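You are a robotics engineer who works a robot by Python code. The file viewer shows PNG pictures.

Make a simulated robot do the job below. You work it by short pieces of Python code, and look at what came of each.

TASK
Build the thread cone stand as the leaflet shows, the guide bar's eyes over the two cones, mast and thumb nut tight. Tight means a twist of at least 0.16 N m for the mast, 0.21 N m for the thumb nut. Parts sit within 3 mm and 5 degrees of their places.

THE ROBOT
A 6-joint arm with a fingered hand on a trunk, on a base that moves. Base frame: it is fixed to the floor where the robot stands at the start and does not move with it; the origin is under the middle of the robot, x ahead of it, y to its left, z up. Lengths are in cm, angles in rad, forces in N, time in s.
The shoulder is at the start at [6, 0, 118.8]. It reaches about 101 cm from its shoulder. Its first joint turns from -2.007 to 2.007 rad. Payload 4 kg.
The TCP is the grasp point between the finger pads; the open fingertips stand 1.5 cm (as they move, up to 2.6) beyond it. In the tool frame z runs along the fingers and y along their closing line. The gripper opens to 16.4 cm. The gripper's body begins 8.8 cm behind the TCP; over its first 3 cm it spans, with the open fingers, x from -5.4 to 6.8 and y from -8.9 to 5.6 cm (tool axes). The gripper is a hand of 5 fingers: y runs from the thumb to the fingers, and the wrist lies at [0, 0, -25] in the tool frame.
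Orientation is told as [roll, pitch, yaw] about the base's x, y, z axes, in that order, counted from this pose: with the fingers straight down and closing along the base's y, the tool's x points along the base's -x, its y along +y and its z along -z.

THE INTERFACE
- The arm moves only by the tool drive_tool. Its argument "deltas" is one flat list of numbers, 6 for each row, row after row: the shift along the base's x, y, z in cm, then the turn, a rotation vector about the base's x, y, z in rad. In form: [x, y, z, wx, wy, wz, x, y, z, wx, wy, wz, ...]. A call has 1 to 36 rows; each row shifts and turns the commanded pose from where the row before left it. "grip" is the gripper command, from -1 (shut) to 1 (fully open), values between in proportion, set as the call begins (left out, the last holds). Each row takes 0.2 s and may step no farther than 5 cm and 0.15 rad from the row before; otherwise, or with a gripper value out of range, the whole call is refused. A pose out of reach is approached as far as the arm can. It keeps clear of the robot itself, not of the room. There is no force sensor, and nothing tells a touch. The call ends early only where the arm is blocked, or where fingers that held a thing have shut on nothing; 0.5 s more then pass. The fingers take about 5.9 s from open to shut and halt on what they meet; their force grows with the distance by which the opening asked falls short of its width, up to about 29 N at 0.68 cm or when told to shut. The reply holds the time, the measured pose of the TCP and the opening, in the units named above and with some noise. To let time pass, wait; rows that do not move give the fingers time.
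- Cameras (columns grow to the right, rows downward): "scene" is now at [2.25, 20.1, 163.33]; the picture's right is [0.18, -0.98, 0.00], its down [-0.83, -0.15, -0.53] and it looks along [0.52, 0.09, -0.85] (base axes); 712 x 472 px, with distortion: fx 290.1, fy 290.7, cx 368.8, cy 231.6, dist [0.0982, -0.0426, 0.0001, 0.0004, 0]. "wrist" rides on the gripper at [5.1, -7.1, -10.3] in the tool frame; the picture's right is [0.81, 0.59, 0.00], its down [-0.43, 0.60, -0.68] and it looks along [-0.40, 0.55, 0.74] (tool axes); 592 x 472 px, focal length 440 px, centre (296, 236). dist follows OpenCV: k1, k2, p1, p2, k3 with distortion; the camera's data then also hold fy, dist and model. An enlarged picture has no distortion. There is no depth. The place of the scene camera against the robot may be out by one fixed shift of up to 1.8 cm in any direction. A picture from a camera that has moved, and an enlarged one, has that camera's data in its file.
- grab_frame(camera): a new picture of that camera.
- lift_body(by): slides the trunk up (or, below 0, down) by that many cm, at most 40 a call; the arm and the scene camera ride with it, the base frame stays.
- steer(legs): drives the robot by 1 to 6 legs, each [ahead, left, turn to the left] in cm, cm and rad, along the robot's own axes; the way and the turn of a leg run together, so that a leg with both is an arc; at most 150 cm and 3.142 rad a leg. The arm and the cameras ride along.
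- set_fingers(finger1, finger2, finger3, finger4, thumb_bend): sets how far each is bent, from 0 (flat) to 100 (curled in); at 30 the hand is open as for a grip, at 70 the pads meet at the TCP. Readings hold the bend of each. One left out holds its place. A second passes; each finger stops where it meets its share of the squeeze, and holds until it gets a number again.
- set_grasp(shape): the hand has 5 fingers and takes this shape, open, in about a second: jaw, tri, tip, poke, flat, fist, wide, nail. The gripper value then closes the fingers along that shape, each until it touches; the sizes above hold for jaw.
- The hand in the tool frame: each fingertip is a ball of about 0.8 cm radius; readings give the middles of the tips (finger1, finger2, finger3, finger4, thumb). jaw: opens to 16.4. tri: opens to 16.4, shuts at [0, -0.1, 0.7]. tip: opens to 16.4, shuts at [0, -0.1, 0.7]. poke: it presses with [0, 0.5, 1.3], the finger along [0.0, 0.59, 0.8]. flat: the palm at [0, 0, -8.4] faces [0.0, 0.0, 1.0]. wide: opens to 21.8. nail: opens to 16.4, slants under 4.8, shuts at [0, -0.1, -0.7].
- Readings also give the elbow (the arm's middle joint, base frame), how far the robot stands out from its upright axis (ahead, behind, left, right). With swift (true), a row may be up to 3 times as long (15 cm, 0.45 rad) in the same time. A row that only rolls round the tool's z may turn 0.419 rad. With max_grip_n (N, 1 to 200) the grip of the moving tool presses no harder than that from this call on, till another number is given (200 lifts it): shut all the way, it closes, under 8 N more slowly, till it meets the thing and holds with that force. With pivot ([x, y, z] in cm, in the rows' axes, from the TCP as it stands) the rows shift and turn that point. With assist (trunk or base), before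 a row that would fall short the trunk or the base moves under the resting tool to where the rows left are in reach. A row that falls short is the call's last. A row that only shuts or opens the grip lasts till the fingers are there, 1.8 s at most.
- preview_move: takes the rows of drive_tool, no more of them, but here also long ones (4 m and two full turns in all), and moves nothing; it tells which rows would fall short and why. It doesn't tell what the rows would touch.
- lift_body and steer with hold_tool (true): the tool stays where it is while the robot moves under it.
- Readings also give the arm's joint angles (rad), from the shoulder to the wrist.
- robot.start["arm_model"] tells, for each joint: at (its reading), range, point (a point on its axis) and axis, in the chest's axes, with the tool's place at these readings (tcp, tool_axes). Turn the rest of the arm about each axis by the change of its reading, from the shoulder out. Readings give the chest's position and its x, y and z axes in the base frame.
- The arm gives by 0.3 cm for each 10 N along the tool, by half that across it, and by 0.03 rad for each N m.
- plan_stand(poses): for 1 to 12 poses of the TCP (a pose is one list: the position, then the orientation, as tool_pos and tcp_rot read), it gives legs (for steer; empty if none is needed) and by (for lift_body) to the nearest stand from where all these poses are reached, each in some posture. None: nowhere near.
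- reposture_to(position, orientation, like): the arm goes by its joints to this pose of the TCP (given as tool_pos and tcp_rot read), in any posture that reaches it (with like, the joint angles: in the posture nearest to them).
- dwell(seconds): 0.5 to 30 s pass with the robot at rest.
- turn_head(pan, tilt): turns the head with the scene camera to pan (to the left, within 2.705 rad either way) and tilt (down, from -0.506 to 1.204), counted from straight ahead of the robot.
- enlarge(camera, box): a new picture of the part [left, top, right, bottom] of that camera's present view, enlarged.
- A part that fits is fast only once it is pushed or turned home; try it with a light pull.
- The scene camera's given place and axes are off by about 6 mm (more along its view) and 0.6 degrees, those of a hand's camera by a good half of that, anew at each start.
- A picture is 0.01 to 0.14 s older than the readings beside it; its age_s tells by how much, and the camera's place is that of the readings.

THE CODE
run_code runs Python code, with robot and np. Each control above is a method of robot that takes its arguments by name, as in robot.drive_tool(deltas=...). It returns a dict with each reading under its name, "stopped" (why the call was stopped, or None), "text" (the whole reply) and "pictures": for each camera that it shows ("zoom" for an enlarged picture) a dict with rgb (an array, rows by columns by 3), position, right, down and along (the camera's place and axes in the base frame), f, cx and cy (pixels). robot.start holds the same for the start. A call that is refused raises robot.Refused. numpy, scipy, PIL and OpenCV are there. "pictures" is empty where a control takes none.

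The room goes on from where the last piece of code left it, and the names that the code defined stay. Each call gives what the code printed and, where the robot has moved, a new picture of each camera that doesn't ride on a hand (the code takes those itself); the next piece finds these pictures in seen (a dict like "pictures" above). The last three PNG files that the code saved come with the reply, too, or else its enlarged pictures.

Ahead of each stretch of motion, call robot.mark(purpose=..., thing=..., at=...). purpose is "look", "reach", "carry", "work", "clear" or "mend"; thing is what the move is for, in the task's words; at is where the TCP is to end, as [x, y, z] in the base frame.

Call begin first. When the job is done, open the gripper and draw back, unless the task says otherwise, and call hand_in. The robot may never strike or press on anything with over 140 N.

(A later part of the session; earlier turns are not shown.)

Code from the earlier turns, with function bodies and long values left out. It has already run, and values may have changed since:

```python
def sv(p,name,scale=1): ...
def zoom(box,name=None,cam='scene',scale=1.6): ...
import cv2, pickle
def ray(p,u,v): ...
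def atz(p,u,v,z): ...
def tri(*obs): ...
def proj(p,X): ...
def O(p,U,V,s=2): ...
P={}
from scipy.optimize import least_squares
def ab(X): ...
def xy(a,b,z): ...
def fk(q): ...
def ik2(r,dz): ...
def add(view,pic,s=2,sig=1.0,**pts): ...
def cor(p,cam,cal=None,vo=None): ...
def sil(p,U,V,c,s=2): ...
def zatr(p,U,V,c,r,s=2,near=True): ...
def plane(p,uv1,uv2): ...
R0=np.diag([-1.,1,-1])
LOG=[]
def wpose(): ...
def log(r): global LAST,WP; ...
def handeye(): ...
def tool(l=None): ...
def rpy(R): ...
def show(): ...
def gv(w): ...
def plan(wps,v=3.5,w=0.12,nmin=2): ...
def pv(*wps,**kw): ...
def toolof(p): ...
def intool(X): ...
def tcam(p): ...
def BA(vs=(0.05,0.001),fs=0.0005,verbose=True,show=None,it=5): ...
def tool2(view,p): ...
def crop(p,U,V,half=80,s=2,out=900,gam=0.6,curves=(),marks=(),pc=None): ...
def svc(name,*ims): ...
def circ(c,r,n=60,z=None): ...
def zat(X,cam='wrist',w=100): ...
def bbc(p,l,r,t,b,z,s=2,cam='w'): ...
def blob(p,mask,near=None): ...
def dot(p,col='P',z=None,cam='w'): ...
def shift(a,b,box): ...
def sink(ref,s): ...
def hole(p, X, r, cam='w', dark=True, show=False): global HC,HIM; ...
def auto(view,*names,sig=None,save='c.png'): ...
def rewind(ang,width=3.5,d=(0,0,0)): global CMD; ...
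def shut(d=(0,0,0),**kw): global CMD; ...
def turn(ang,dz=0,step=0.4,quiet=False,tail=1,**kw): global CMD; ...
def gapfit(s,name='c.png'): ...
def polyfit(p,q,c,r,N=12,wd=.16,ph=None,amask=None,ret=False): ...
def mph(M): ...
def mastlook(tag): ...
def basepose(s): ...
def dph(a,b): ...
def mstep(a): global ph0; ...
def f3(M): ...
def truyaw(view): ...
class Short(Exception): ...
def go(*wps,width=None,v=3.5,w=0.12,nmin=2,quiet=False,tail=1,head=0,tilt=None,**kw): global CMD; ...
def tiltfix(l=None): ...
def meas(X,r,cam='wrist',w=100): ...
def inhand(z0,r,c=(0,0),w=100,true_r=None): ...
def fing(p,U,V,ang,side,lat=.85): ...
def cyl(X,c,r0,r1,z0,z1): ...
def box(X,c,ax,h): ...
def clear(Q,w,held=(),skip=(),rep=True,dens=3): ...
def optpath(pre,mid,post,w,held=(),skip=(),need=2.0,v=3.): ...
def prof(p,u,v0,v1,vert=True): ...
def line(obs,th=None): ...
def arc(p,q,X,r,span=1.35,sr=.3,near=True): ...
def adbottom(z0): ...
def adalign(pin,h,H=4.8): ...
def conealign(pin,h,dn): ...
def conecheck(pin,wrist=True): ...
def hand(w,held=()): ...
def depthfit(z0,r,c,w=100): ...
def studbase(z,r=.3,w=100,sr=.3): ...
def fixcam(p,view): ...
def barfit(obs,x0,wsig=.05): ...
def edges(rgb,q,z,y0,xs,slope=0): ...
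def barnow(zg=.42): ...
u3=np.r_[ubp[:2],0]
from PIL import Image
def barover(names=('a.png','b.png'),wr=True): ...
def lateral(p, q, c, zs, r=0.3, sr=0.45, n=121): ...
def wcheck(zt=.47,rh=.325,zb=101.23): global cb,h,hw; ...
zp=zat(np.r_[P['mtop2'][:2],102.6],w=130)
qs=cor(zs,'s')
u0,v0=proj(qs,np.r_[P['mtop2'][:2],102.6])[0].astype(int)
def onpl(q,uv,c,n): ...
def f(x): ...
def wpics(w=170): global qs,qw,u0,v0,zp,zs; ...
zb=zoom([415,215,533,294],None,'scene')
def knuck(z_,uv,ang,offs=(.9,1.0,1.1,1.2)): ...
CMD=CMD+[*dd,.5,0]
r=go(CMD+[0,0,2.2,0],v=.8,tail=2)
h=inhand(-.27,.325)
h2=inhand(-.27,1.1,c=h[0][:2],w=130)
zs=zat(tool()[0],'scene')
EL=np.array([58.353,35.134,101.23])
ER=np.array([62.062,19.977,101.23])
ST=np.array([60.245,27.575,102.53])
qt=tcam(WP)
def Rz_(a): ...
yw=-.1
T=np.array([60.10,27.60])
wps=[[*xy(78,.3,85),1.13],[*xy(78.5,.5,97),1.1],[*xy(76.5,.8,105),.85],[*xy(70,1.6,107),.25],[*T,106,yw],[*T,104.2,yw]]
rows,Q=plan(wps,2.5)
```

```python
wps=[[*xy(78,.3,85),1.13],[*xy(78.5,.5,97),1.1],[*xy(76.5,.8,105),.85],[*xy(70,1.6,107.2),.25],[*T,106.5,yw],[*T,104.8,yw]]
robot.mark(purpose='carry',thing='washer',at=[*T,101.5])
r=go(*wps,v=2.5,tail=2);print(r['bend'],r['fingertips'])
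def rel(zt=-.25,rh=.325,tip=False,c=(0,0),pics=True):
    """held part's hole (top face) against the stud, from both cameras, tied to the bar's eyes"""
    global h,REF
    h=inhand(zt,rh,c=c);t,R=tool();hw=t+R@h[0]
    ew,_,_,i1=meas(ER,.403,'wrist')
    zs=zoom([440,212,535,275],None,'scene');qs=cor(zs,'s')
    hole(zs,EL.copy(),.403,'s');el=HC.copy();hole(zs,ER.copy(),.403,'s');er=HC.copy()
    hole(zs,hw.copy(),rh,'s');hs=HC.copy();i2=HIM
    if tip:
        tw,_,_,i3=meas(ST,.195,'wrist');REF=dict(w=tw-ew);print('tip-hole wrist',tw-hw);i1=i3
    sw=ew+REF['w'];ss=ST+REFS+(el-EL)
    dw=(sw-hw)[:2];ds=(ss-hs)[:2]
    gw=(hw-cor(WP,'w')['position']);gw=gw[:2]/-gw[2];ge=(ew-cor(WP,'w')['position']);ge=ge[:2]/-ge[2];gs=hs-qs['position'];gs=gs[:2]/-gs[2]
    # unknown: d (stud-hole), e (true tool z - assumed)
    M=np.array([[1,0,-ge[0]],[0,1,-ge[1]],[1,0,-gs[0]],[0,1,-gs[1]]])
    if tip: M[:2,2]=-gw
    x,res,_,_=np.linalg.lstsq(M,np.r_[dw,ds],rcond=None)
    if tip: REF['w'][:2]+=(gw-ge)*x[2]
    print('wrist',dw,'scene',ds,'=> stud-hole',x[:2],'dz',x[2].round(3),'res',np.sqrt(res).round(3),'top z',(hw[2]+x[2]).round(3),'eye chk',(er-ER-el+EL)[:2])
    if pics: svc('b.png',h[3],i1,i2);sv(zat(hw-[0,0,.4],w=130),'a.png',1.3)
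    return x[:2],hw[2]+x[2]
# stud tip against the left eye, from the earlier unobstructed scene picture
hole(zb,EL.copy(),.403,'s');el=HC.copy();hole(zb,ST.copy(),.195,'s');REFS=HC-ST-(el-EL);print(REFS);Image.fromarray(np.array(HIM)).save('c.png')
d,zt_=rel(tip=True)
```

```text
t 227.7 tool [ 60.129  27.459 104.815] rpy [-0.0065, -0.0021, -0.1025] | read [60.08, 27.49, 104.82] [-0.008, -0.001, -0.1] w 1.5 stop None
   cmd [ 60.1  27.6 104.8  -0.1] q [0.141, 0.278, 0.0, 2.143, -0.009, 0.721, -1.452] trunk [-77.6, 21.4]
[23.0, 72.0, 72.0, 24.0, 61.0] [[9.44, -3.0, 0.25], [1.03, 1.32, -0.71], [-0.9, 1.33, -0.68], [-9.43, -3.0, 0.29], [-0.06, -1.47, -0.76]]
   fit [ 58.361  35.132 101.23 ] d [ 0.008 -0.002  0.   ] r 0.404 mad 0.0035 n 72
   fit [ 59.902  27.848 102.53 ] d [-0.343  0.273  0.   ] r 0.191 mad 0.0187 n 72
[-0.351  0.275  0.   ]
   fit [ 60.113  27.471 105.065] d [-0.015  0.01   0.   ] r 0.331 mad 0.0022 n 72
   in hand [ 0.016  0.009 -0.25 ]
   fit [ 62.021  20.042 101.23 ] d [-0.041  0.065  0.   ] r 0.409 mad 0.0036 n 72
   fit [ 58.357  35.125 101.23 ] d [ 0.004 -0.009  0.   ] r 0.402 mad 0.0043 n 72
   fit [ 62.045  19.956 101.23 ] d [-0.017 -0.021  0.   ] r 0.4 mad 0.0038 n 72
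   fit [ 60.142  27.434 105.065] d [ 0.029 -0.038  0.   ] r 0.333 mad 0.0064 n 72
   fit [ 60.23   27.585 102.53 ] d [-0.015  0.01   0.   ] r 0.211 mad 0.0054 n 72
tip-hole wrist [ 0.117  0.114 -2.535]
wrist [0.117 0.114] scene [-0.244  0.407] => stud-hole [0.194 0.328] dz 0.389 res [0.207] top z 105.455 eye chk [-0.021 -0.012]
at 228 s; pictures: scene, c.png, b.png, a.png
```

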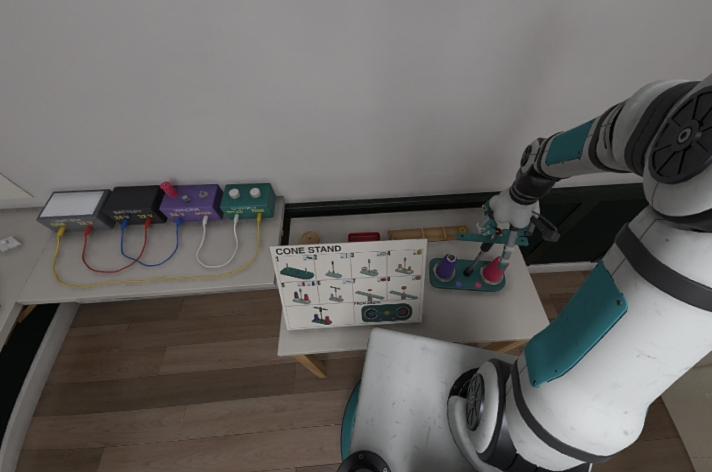

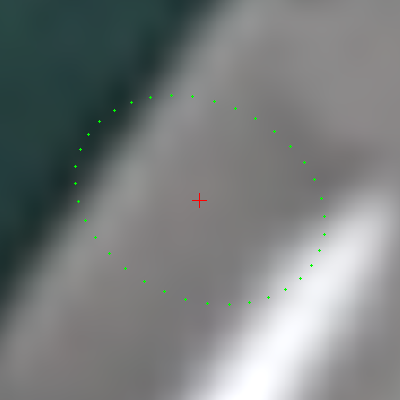

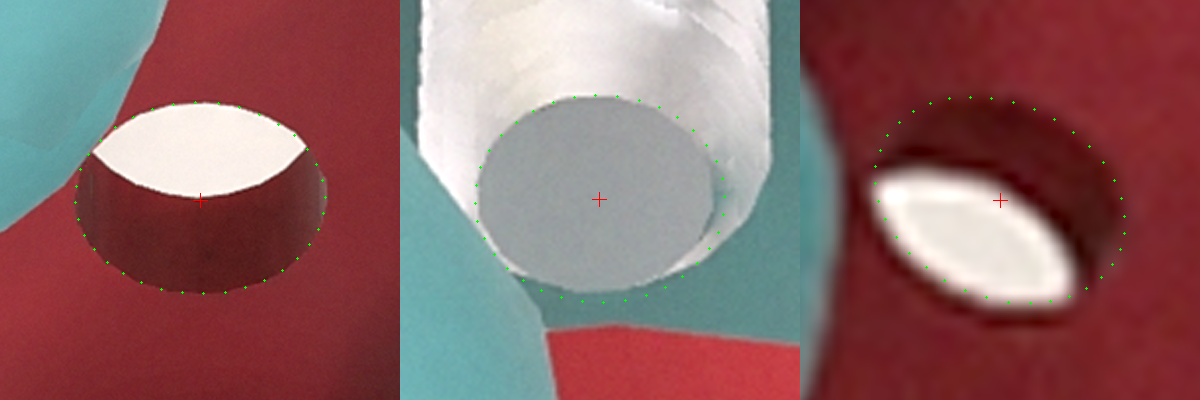

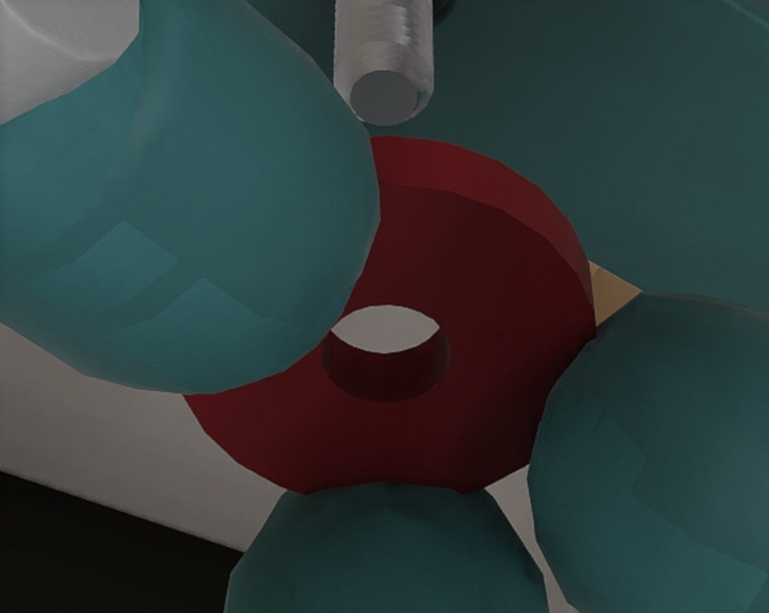

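```python
q=cor(zb,'s');uv=proj(q,ST-[0,0,.55])[0]*2
im=crop(zb,uv[0],uv[1],45,out=900,pc=q,curves=[circ(ST,.195,36),circ(ST-[0,0,.1],.3,48),circ(ST-[0,0,1.3],.3,48),circ(ST-[0,0,.7],.3,48)],marks=[ST],gam=.8)
Image.fromarray(np.array(im)).save('c.png')
print((proj(q,ST+[.1,0,0])-proj(q,ST))*20,(proj(q,ST+[0,.1,0])-proj(q,ST))*20)
REFS=np.array([-.008,0,0]);d,zt_=rel(tip=True,pics=False)
```

```text
[[  5.134 -35.984]] [[-45.272 -12.373]]
   fit [ 60.113  27.471 105.065] d [-0.015  0.01   0.   ] r 0.331 mad 0.0023 n 72
   in hand [ 0.016  0.009 -0.25 ]
   fit [ 62.021  20.042 101.23 ] d [-0.041  0.065  0.   ] r 0.409 mad 0.0037 n 72
   fit [ 58.357  35.125 101.23 ] d [ 0.004 -0.009  0.   ] r 0.402 mad 0.0049 n 72
   fit [ 62.045  19.956 101.23 ] d [-0.017 -0.021  0.   ] r 0.4 mad 0.0038 n 72
   fit [ 60.142  27.434 105.065] d [ 0.028 -0.038  0.   ] r 0.332 mad 0.0068 n 72
   fit [ 60.23   27.585 102.53 ] d [-0.015  0.01   0.   ] r 0.211 mad 0.0054 n 72
tip-hole wrist [ 0.117  0.113 -2.535]
wrist [0.117 0.113] scene [0.099 0.133] => stud-hole [0.124 0.127] dz 0.024 res [0.009] top z 105.09 eye chk [-0.02  -0.013]
at 228 s; pictures: c.png
```

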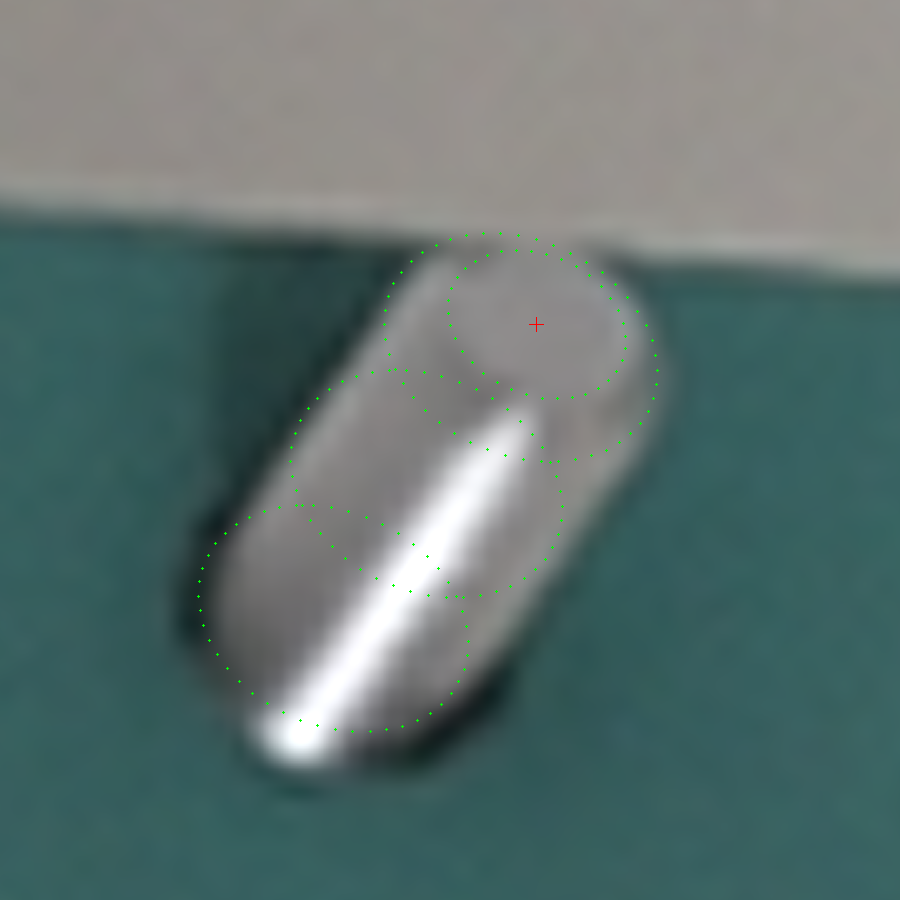

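```python
REFS=np.array([-.018,-.02,0]);REF['w'][:2]-=.008
go(CMD+[.115,.11,-.6,0],CMD+[.115,.11,-1.55,0],v=.5,tail=2)
d,zt_=rel()
```

```text
t 229.4 tool [ 60.47   27.569 103.287] rpy [-0.0056, -0.0013, -0.1008] | read [60.33, 27.62, 103.27] [-0.008, -0.001, -0.1] w 1.5 stop None
   cmd [ 60.215  27.71  103.25   -0.1  ] q [0.138, 0.314, 0.0, 2.142, -0.01, 0.686, -1.449] trunk [-77.6, 21.4]
   fit [ 60.455  27.581 103.537] d [-0.015  0.011  0.   ] r 0.33 mad 0.0023 n 72
   in hand [ 0.016  0.009 -0.25 ]
   fit [ 62.135  19.991 101.23 ] d [0.073 0.014 0.   ] r 0.41 mad 0.0031 n 72
   fit [ 58.37   35.131 101.23 ] d [ 0.017 -0.003  0.   ] r 0.403 mad 0.0046 n 72
   fit [ 62.058  19.962 101.23 ] d [-0.004 -0.015  0.   ] r 0.398 mad 0.0042 n 72
   fit [ 60.368  27.612 103.537] d [-0.087  0.031  0.   ] r 0.331 mad 0.0051 n 72
wrist [-0.119 -0.039] scene [-0.125 -0.059] => stud-hole [-0.156 -0.04 ] dz -0.051 res [0.012] top z 103.486 eye chk [-0.021 -0.012]
at 229 s; pictures: scene, b.png, a.png
```

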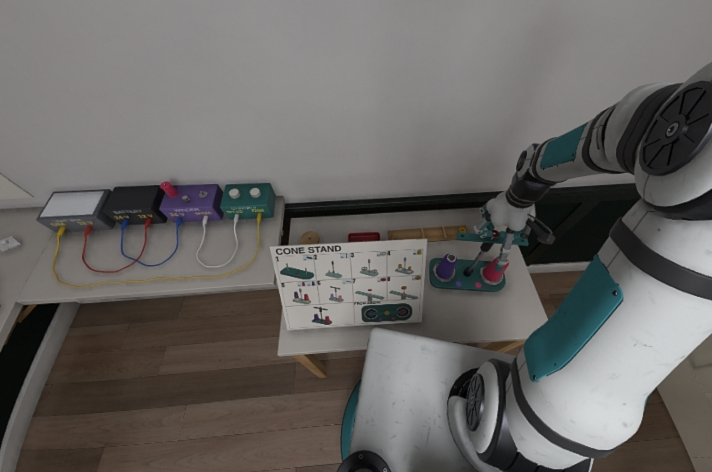

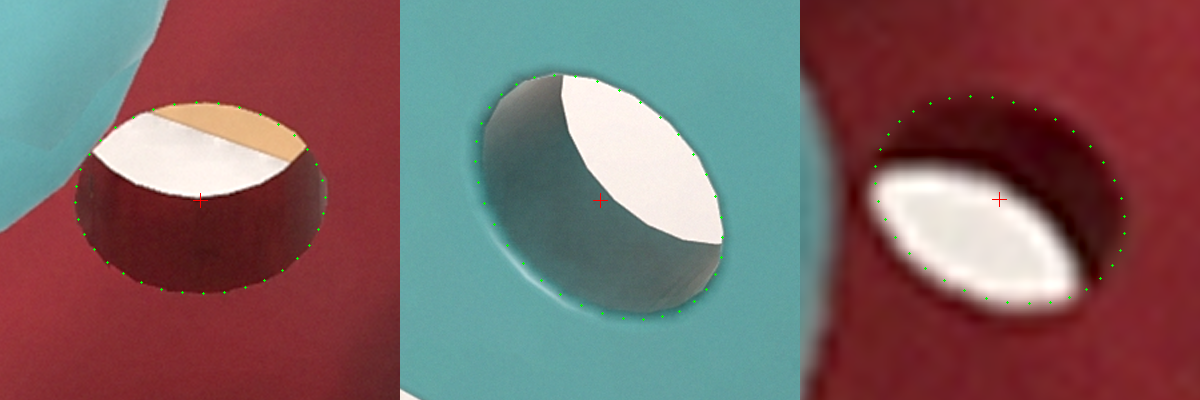

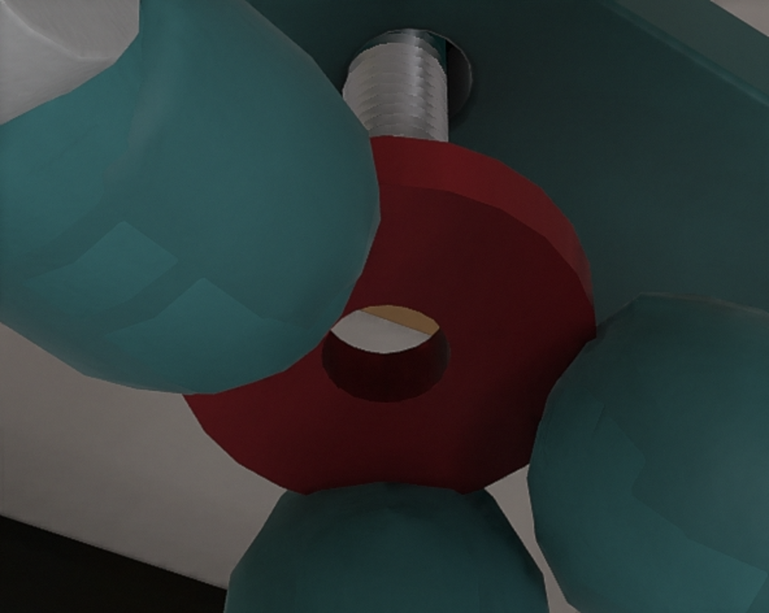

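```python
go(CMD+[-.11,-.01,-.42,0],v=.3,tail=2)
d,zt_=rel()
```

```text
t 230.5 tool [ 60.062  27.686 102.987] rpy [-0.0049, -0.0003, -0.1011] | read [60.01, 27.63, 102.91] [-0.008, -0.001, -0.1] w 1.51 stop None
   cmd [ 60.105  27.7   102.83   -0.1  ] q [0.136, 0.318, 0.0, 2.149, -0.01, 0.675, -1.447] trunk [-77.6, 21.4]
   fit [ 60.043  27.6   103.237] d [-0.02  -0.088  0.   ] r 0.334 mad 0.0056 n 72
   in hand [ 0.011 -0.09  -0.25 ]
   fit [ 61.951  20.063 101.23 ] d [-0.111  0.086  0.   ] r 0.412 mad 0.0032 n 72
   fit [ 58.363  35.133 101.23 ] d [ 0.01  -0.001  0.   ] r 0.402 mad 0.0061 n 72
   fit [ 62.049  19.964 101.23 ] d [-0.013 -0.013  0.   ] r 0.399 mad 0.0053 n 72
   fit [ 59.823  27.71  103.238] d [-0.219  0.11   0.   ] r 0.336 mad 0.0105 n 72
wrist [0.11  0.015] scene [ 0.413 -0.156] => stud-hole [-0.757  0.202] dz -1.501 res [0.121] top z 101.737 eye chk [-0.023 -0.012]
at 231 s; pictures: scene, b.png, a.png
```

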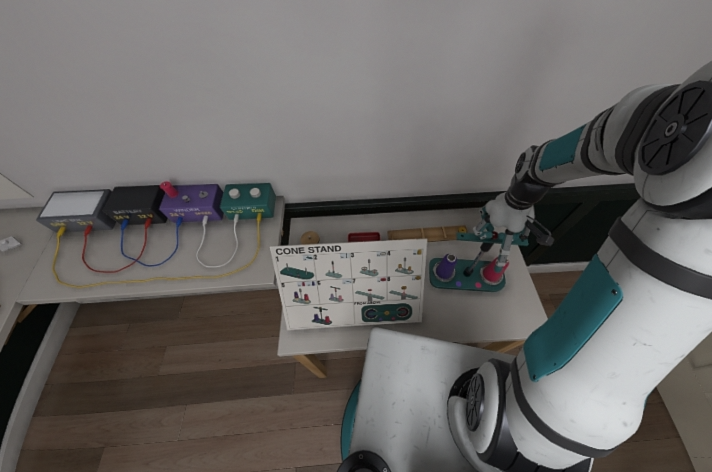

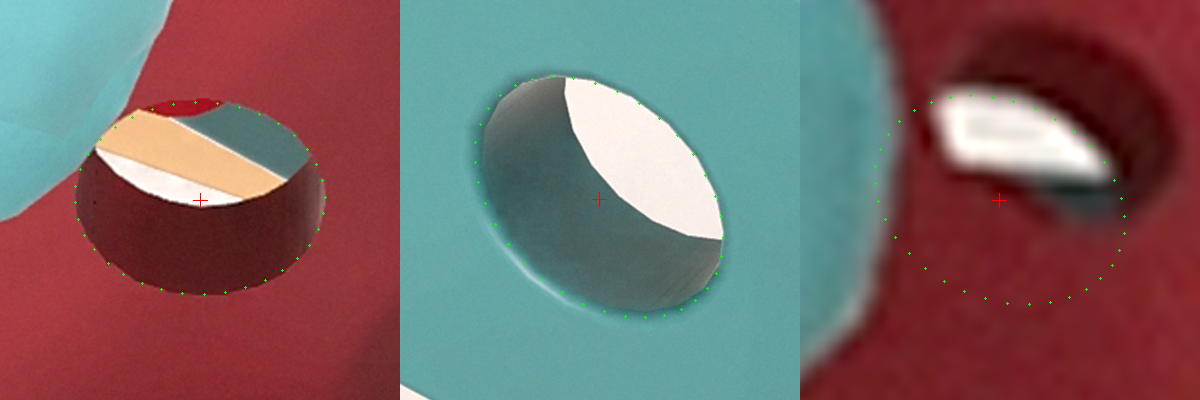

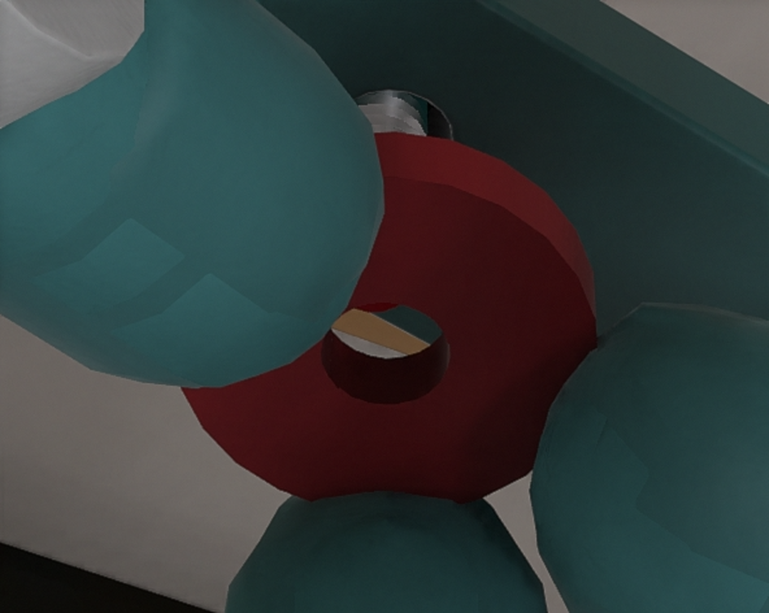

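```python
print(LOG[-1]['r']['bend'],LOG[-1]['r']['fingertips'],LOG[-2]['r']['fingertips'])
sv(WP,'w.png',1.3)
p2=robot.grab_frame(camera='wrist')['pictures']['wrist'];print(np.abs(cv2.GaussianBlur(p2['rgb'].astype(float)-WP['rgb'],(0,0),2)).max())
wpics(110)
```

```text
[23.0, 72.0, 72.0, 24.0, 60.0] [[9.44, -3.0, 0.25], [0.98, 1.28, -0.82], [-0.95, 1.17, -0.73], [-9.43, -3.0, 0.29], [0.01, -1.63, -0.73]] [[9.44, -3.0, 0.25], [1.03, 1.32, -0.71], [-0.9, 1.33, -0.68], [-9.43, -3.0, 0.29], [-0.06, -1.47, -0.76]]
4.069278390598396
at 231 s; pictures: w.png, a.png, b.png
```

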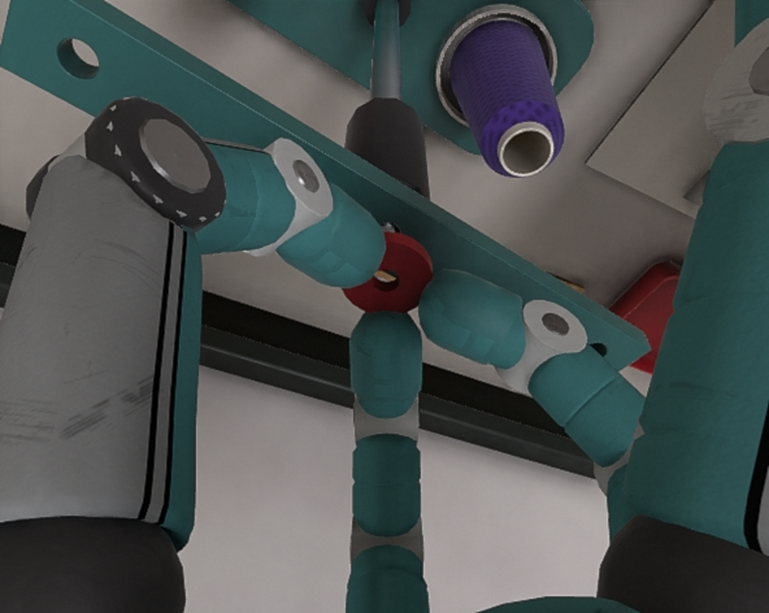

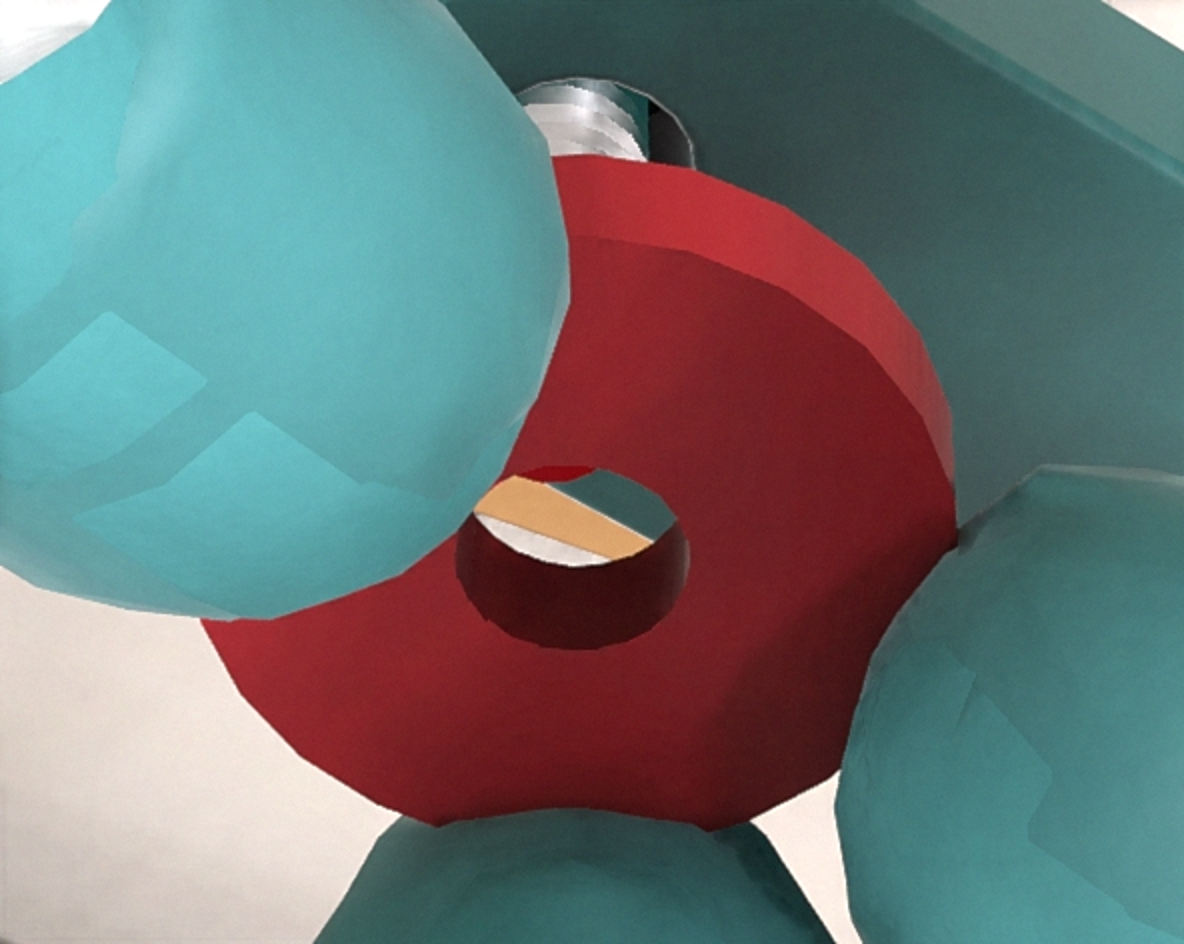

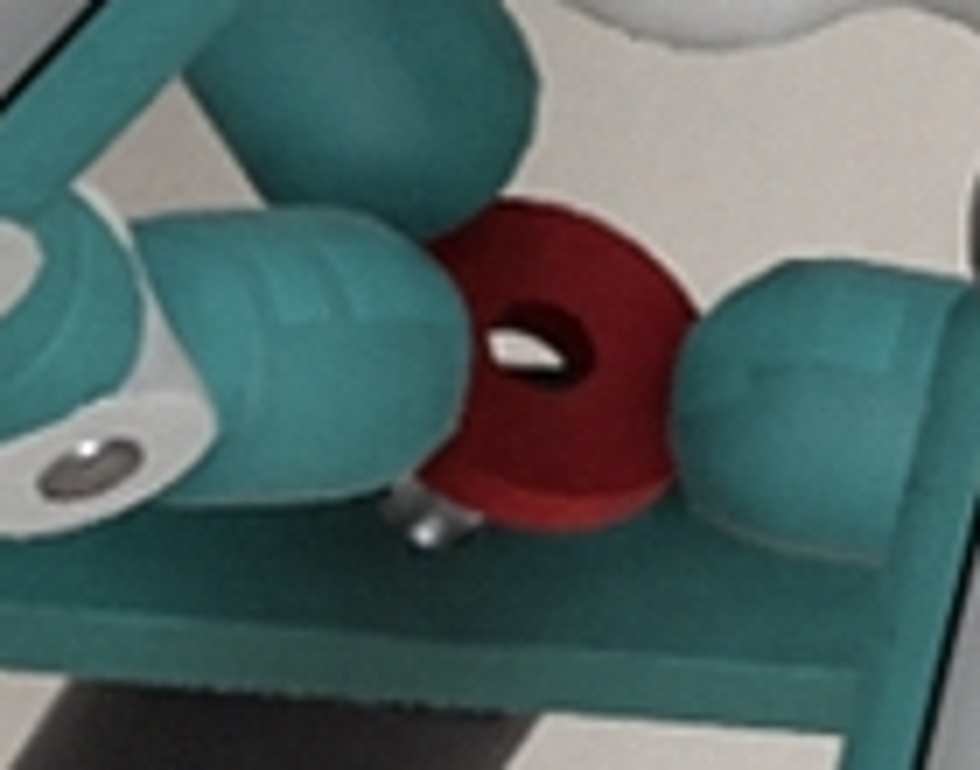

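```python
pw=np.array([(202,620),(242,695),(302,755),(380,806),(437,826),(712,830),(838,770),(953,490),(922,418),(868,348),(782,289),(690,252),(580,236)])/2
ph=np.array([(456,556),(690,556),(578,649),(490,618),(662,615),(677,518),(640,482),(590,466),(520,474)])/2
pb=np.array([(556,156),(690,169),(788,209),(862,260),(920,332)])/2   # bottom rim, near side
phb=np.array([(476,515),(520,553),(580,567),(630,558),(676,521)])/2  # bottom of hole, far side
qt=tcam(zp)
def f(x):
    c=x[:3];n=np.array([x[3],x[4],1]);n/=np.linalg.norm(n);cb=c+n*x[5]
    return [np.linalg.norm(onpl(qt,u,cc,n)-cc)-rr for U,cc,rr in((pw,c,1.105),(ph,c,.331),(pb,cb,1.105),(phb,cb,.331)) for u in U]
so=least_squares(f,[0,0,-.2,0,0,.4]);print(so.x,np.abs(so.fun).mean(),'tilt',np.degrees(np.hypot(*so.x[3:5])))
t,R=tool();cw=t+R@so.x[:3];nw=R@np.r_[so.x[3:5],1];print('top',cw,'bottom',cw+.4*nw)
ew,_,_,_=meas(ER,.403,'wrist');print('stud (wrist)',ew+REF['w'],'stud-top',(ew+REF['w']-cw),'stud-bottom',ew+REF['w']-cw-.4*nw)
hs=atz(qs,u0-70+541.5/7,v0-55+345.5/7,cw[2]);hole(zs,EL.copy(),.403,'s');print('scene stud-top',ST+REFS+HC-EL-hs)
print([ (l['t'],np.round(tool(l)[0],2).tolist(),l['r']['tool_pos'],l['r']['joint angles']) for l in LOG[-4:]])
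```

```text
[-0.019 -0.044 -0.175 -0.     0.05   0.39 ] 0.0032677350971870214 tilt 2.8688753219492096
top [ 60.077  27.641 103.162] bottom [ 60.079  27.659 102.762]
   fit [ 61.951  20.063 101.23 ] d [-0.111  0.086  0.   ] r 0.412 mad 0.0028 n 72
stud (wrist) [ 60.153  27.615 102.53 ] stud-top [ 0.076 -0.026 -0.632] stud-bottom [ 0.074 -0.044 -0.232]
   fit [ 58.359  35.131 101.23 ] d [ 0.006 -0.003  0.   ] r 0.401 mad 0.0029 n 72
scene stud-top [ 0.054 -0.017 -0.632]
[(array([70.82, 30.37, 78.14]), [70.9, 30.3, 78.27], [70.82, 30.37, 78.14], [0.093, 1.075, 0.0, 1.623, -0.002, 0.44, -2.644]), (array([ 60.08,  27.49, 104.82]), [60.13, 27.46, 104.82], [60.08, 27.49, 104.82], [0.141, 0.278, 0.0, 2.143, -0.009, 0.721, -1.452]), (array([ 60.33,  27.62, 103.27]), [60.47, 27.57, 103.29], [60.33, 27.62, 103.27], [0.138, 0.314, 0.0, 2.142, -0.01, 0.686, -1.449]), (array([ 60.01,  27.63, 102.91]), [60.06, 27.69, 102.99], [60.01, 27.63, 102.91], [0.136, 0.318, 0.0, 2.149, -0.01, 0.675, -1.447])]
at 231 s; pictures: 794_zoom.png
```

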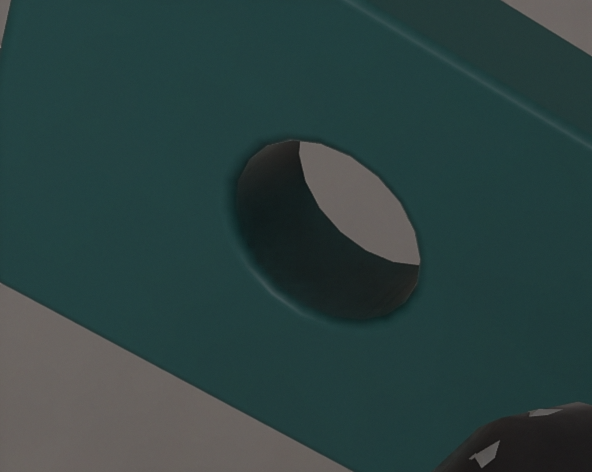

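```python
r=robot.drive_tool(deltas=[.045,-.025,-.16,0,0,0, 0,0,-.32,0,0,0]);CMD=CMD+[.045,-.025,-.48,0];log(r);show();print(r['bend'],r['fingertips'])
h=inhand(-.18,.325)
wpics(110)
```

```text
t 231.2 tool [ 60.179  27.572 102.415] rpy [-0.0076, 0.0004, -0.1005] | read [60.21, 27.56, 102.36] [-0.008, -0.001, -0.1] w 1.51 stop None
   cmd [ 60.15   27.675 102.35   -0.1  ] q [0.138, 0.33, 0.0, 2.149, -0.01, 0.661, -1.45] trunk [-77.6, 21.4]
[23.0, 72.0, 72.0, 24.0, 61.0] [[9.44, -3.0, 0.25], [0.98, 1.28, -0.82], [-0.95, 1.17, -0.73], [-9.43, -3.0, 0.29], [0.01, -1.63, -0.73]]
   fit [ 60.241  27.556 102.595] d [ 0.062 -0.017  0.   ] r 0.296 mad 0.0146 n 72
   in hand [-0.063 -0.01  -0.18 ]
at 231 s; pictures: scene, a.png, b.png
```

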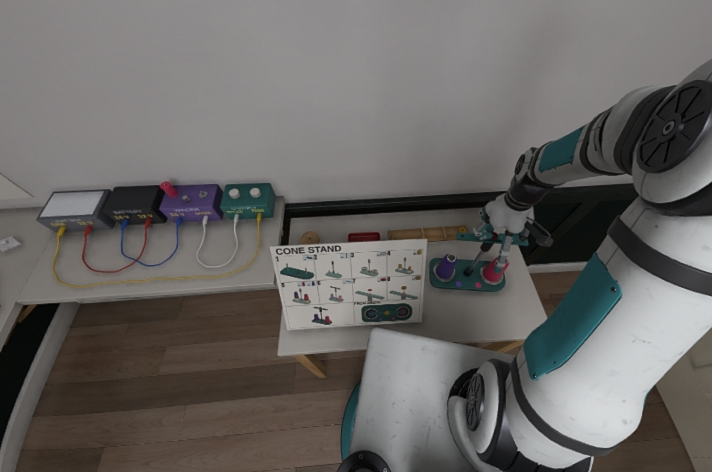

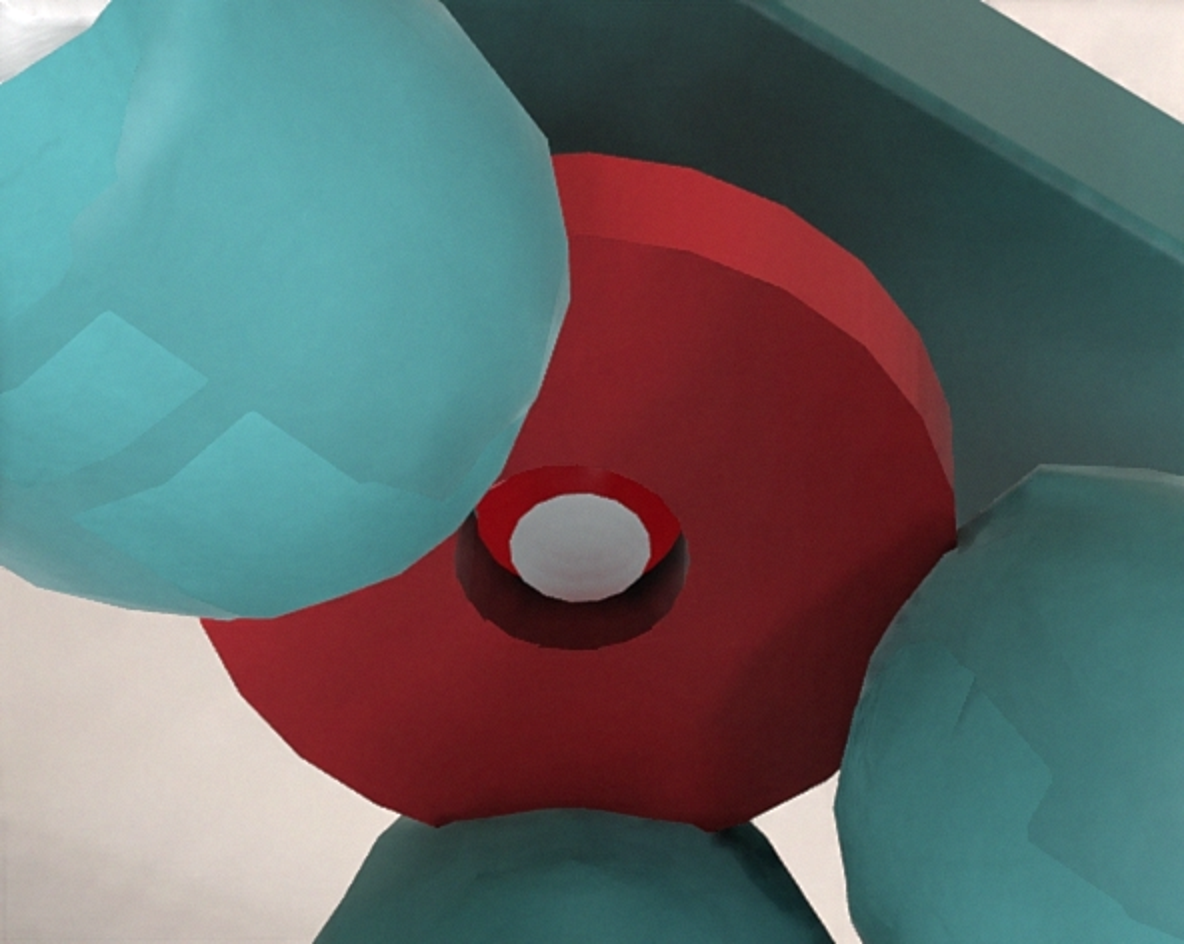

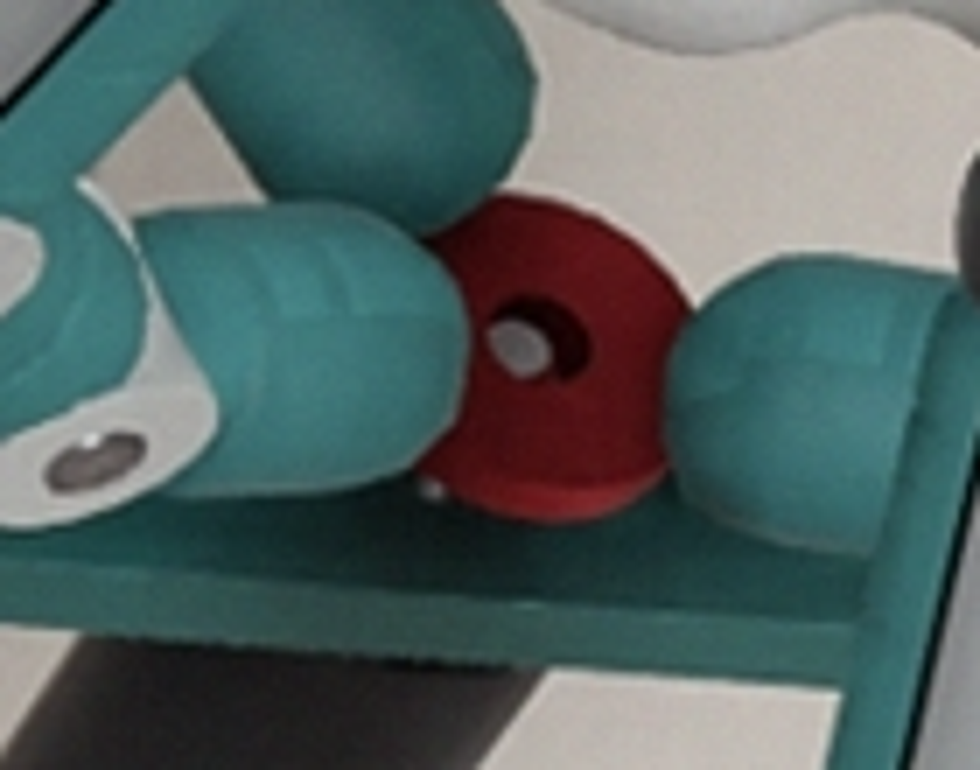

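```python
r=go(CMD+[0,0,-.83,0],v=.4,tail=0);print(r['fingertips'])
wpics(110);import os;os.replace('a.png','c.png')
robot.mark(purpose='clear',thing='washer',at=[*CMD[:2],106])
t,R=tool();h=inhand(-.18,1.1,w=130)
if np.hypot(*h[0][:2])<.3:
    r=robot.drive_tool(deltas=[0]*6,grip=gv(3.4));log(r);show()
    wpics(150)
```

```text
t 232.5 tool [ 60.01   27.623 101.68 ] rpy [-0.0087, -0.0002, -0.0999] | read [60.05, 27.62, 101.57] [-0.008, -0.001, -0.1] w 1.55 stop None
   cmd [ 60.15   27.675 101.52   -0.1  ] q [0.138, 0.344, 0.0, 2.154, -0.01, 0.644, -1.449] trunk [-77.6, 21.4]
[[9.44, -3.0, 0.25], [0.98, 1.28, -0.82], [-1.03, 1.18, -0.68], [-9.43, -3.0, 0.29], [0.01, -1.47, -0.7]]
   fit [ 60.049  27.634 101.86 ] d [0.039 0.009 0.   ] r 1.106 mad 0.009 n 72
   in hand [-0.037  0.013 -0.18 ]
t 233.9 tool [ 59.969  27.623 101.699] rpy [-0.0087, -0.0001, -0.0999] | read [60.01, 27.62, 101.59] [-0.008, -0.001, -0.1] w 3.29 stop None
   cmd [ 60.15   27.675 101.52   -0.1  ] q [0.138, 0.344, 0.0, 2.154, -0.01, 0.644, -1.449] trunk [-77.6, 21.4]
at 234 s; pictures: scene, c.png, a.png, b.png
```

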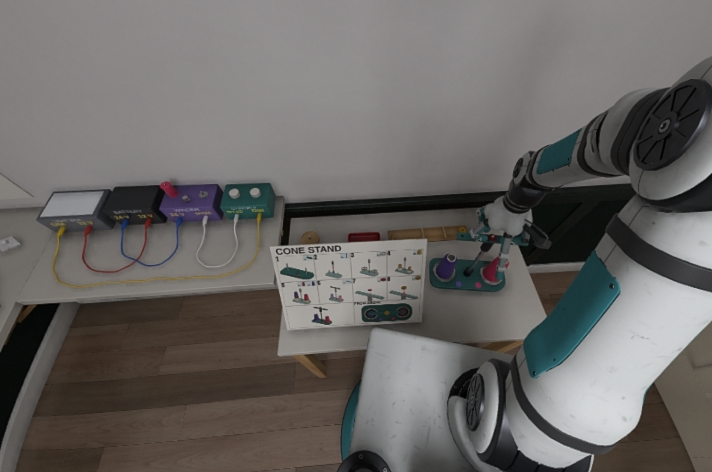

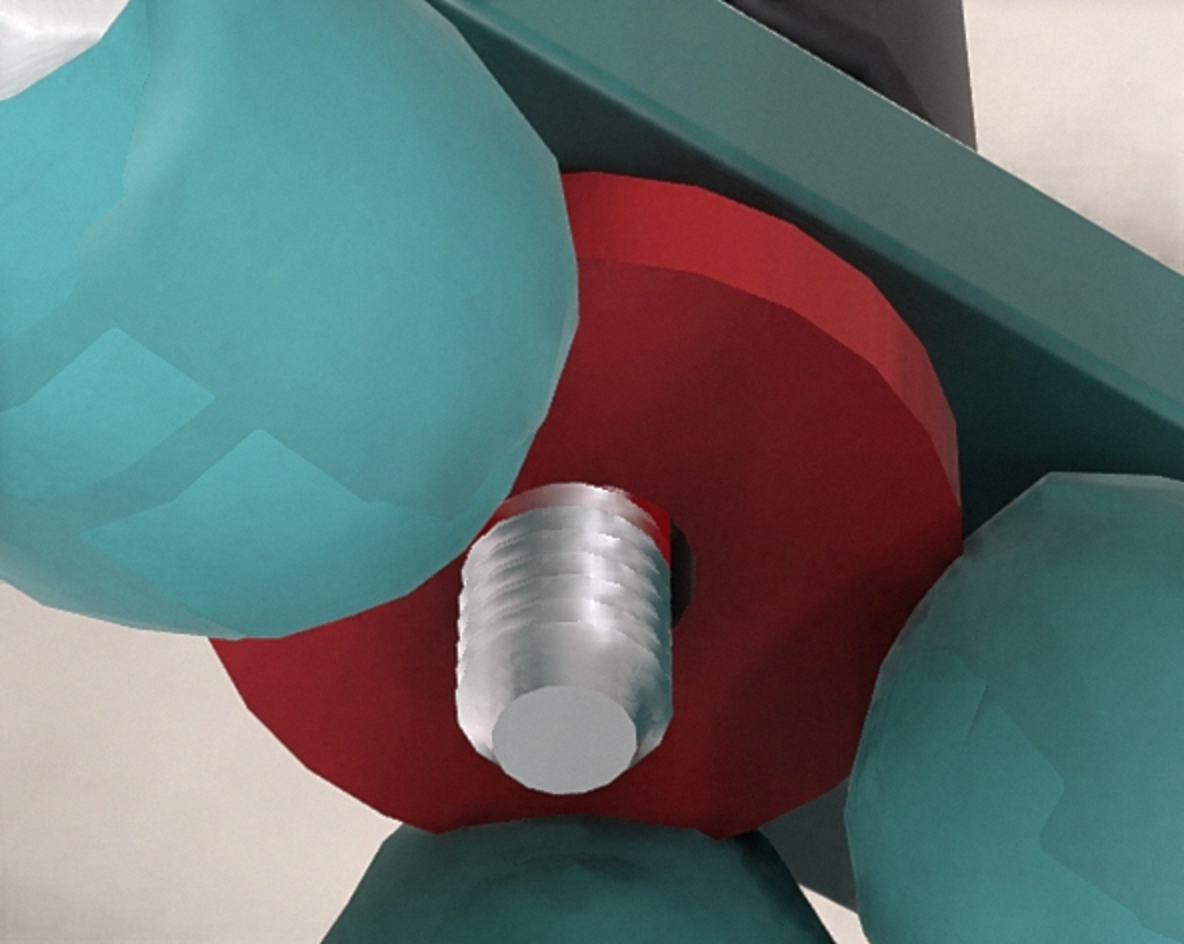

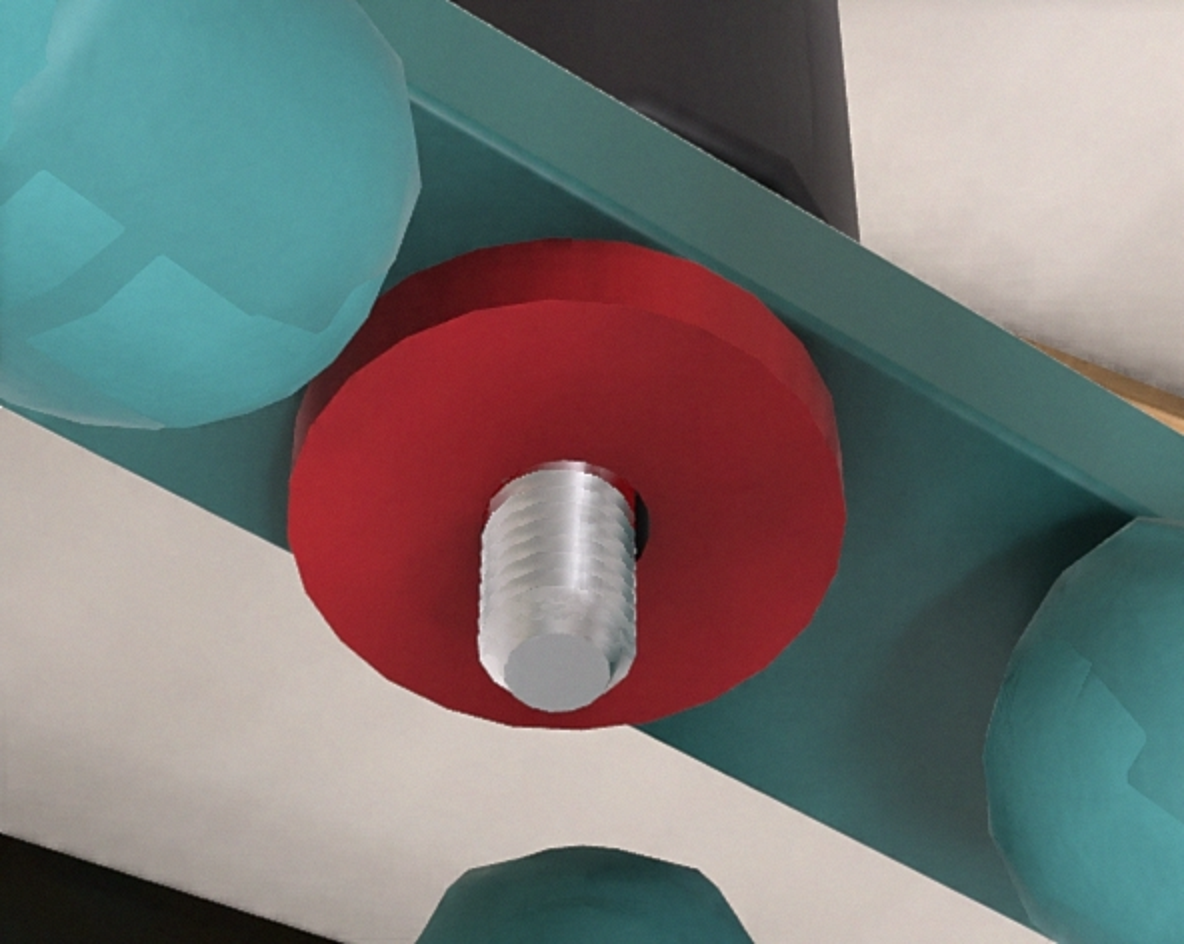

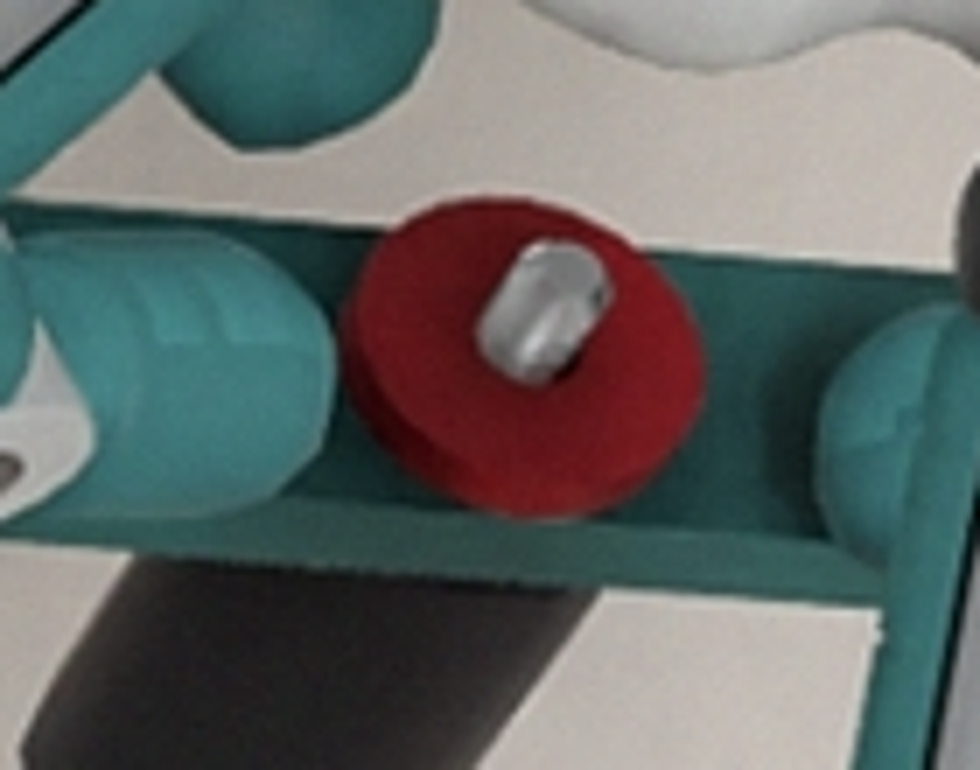

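```python
def barang(pic=None):
    zs=zoom([440,212,535,275],pic,'scene',1.5);qs=cor(zs,'s');out=[]
    for E,pin in((EL,'pinL'),(ER,'pinR')):
        hole(zs,E.copy(),.403,'s');out.append(HC.copy())
    el,er=out;v=el-er
    a=np.degrees(np.arctan2(np.cross(u3,v)[2],u3@v));print('bar angle',a.round(2),'len',np.linalg.norm(v).round(2),'eye-pin',(el-P['pinL'])[:2],(er-P['pinR'])[:2]);return a,el,er
barang()
go([60.15,27.65,104.3,-.08],v=1.5,tail=0,max_grip_n=8)
r=robot.set_grasp(shape='jaw');SHAPE='jaw';log(r);print(r['fingertips'])
robot.mark(purpose='work',thing='guide bar',at=[60.15,27.65,101.7])
r=go([60.15,27.65,101.7,-.015],v=1.2);print(r['fingertips'])
a,el,er=barang('s.png');sv(WP,'w.png',1.5)
t,R=tool();th=t+R@np.array(r['fingertips'][4]);ub=(el-er)/np.linalg.norm(el-er);print('thumb lateral',np.cross(ub,th-er)[2],'along',ub@(th-(el+er)/2),th[2])
```

```text
fit [ 58.373  35.134 101.23 ] d [0.02 0.   0.  ] r 0.402 mad 0.0051 n 72
   fit [ 61.937  19.566 101.23 ] d [-0.125 -0.411  0.   ] r 0.409 mad 0.0122 n 72
bar angle -2.59 len 15.97 eye-pin [0.212 0.054] [-0.379 -0.491]
t 235.0 tool [ 60.118  27.606 104.256] rpy [-0.0061, -0.0017, -0.0814] | read [59.96, 27.56, 104.19] [-0.009, 0.0, -0.083] w 3.31 stop None
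   cmd [ 60.15  27.65 104.3   -0.08] q [0.138, 0.288, 0.0, 2.145, -0.01, 0.707, -1.466] trunk [-77.6, 21.4]
[[8.69, -2.77, 0.61], [5.25, 7.16, 0.78], [-5.15, 7.03, 0.72], [-8.59, -2.8, 0.64], [-0.03, -8.75, 0.7]]
t 237.3 tool [ 60.027  27.623 101.72 ] rpy [-0.0089, -0.0005, -0.0166] | read [60.11, 27.58, 101.74] [-0.009, 0.001, -0.017] w 16.27 stop None
   cmd [ 60.15   27.65  101.7    -0.015] q [0.136, 0.342, 0.0, 2.155, -0.012, 0.644, -1.531] trunk [-77.6, 21.4]
[[8.47, -2.78, 0.58], [5.33, 7.23, 0.67], [-5.27, 7.38, 0.57], [-8.59, -2.8, 0.64], [0.09, -9.05, 0.59]]
   fit [ 58.377  35.133 101.23 ] d [ 0.024 -0.001  0.   ] r 0.405 mad 0.0063 n 72
   fit [ 62.079  19.966 101.23 ] d [ 0.017 -0.011  0.   ] r 0.4 mad 0.0089 n 72
bar angle -1.77 len 15.61 eye-pin [0.216 0.053] [-0.236 -0.091]
thumb lateral 2.5573781386490984 along -8.617950046616349 101.21027798800293
at 237 s; pictures: scene, s.png, w.png
```

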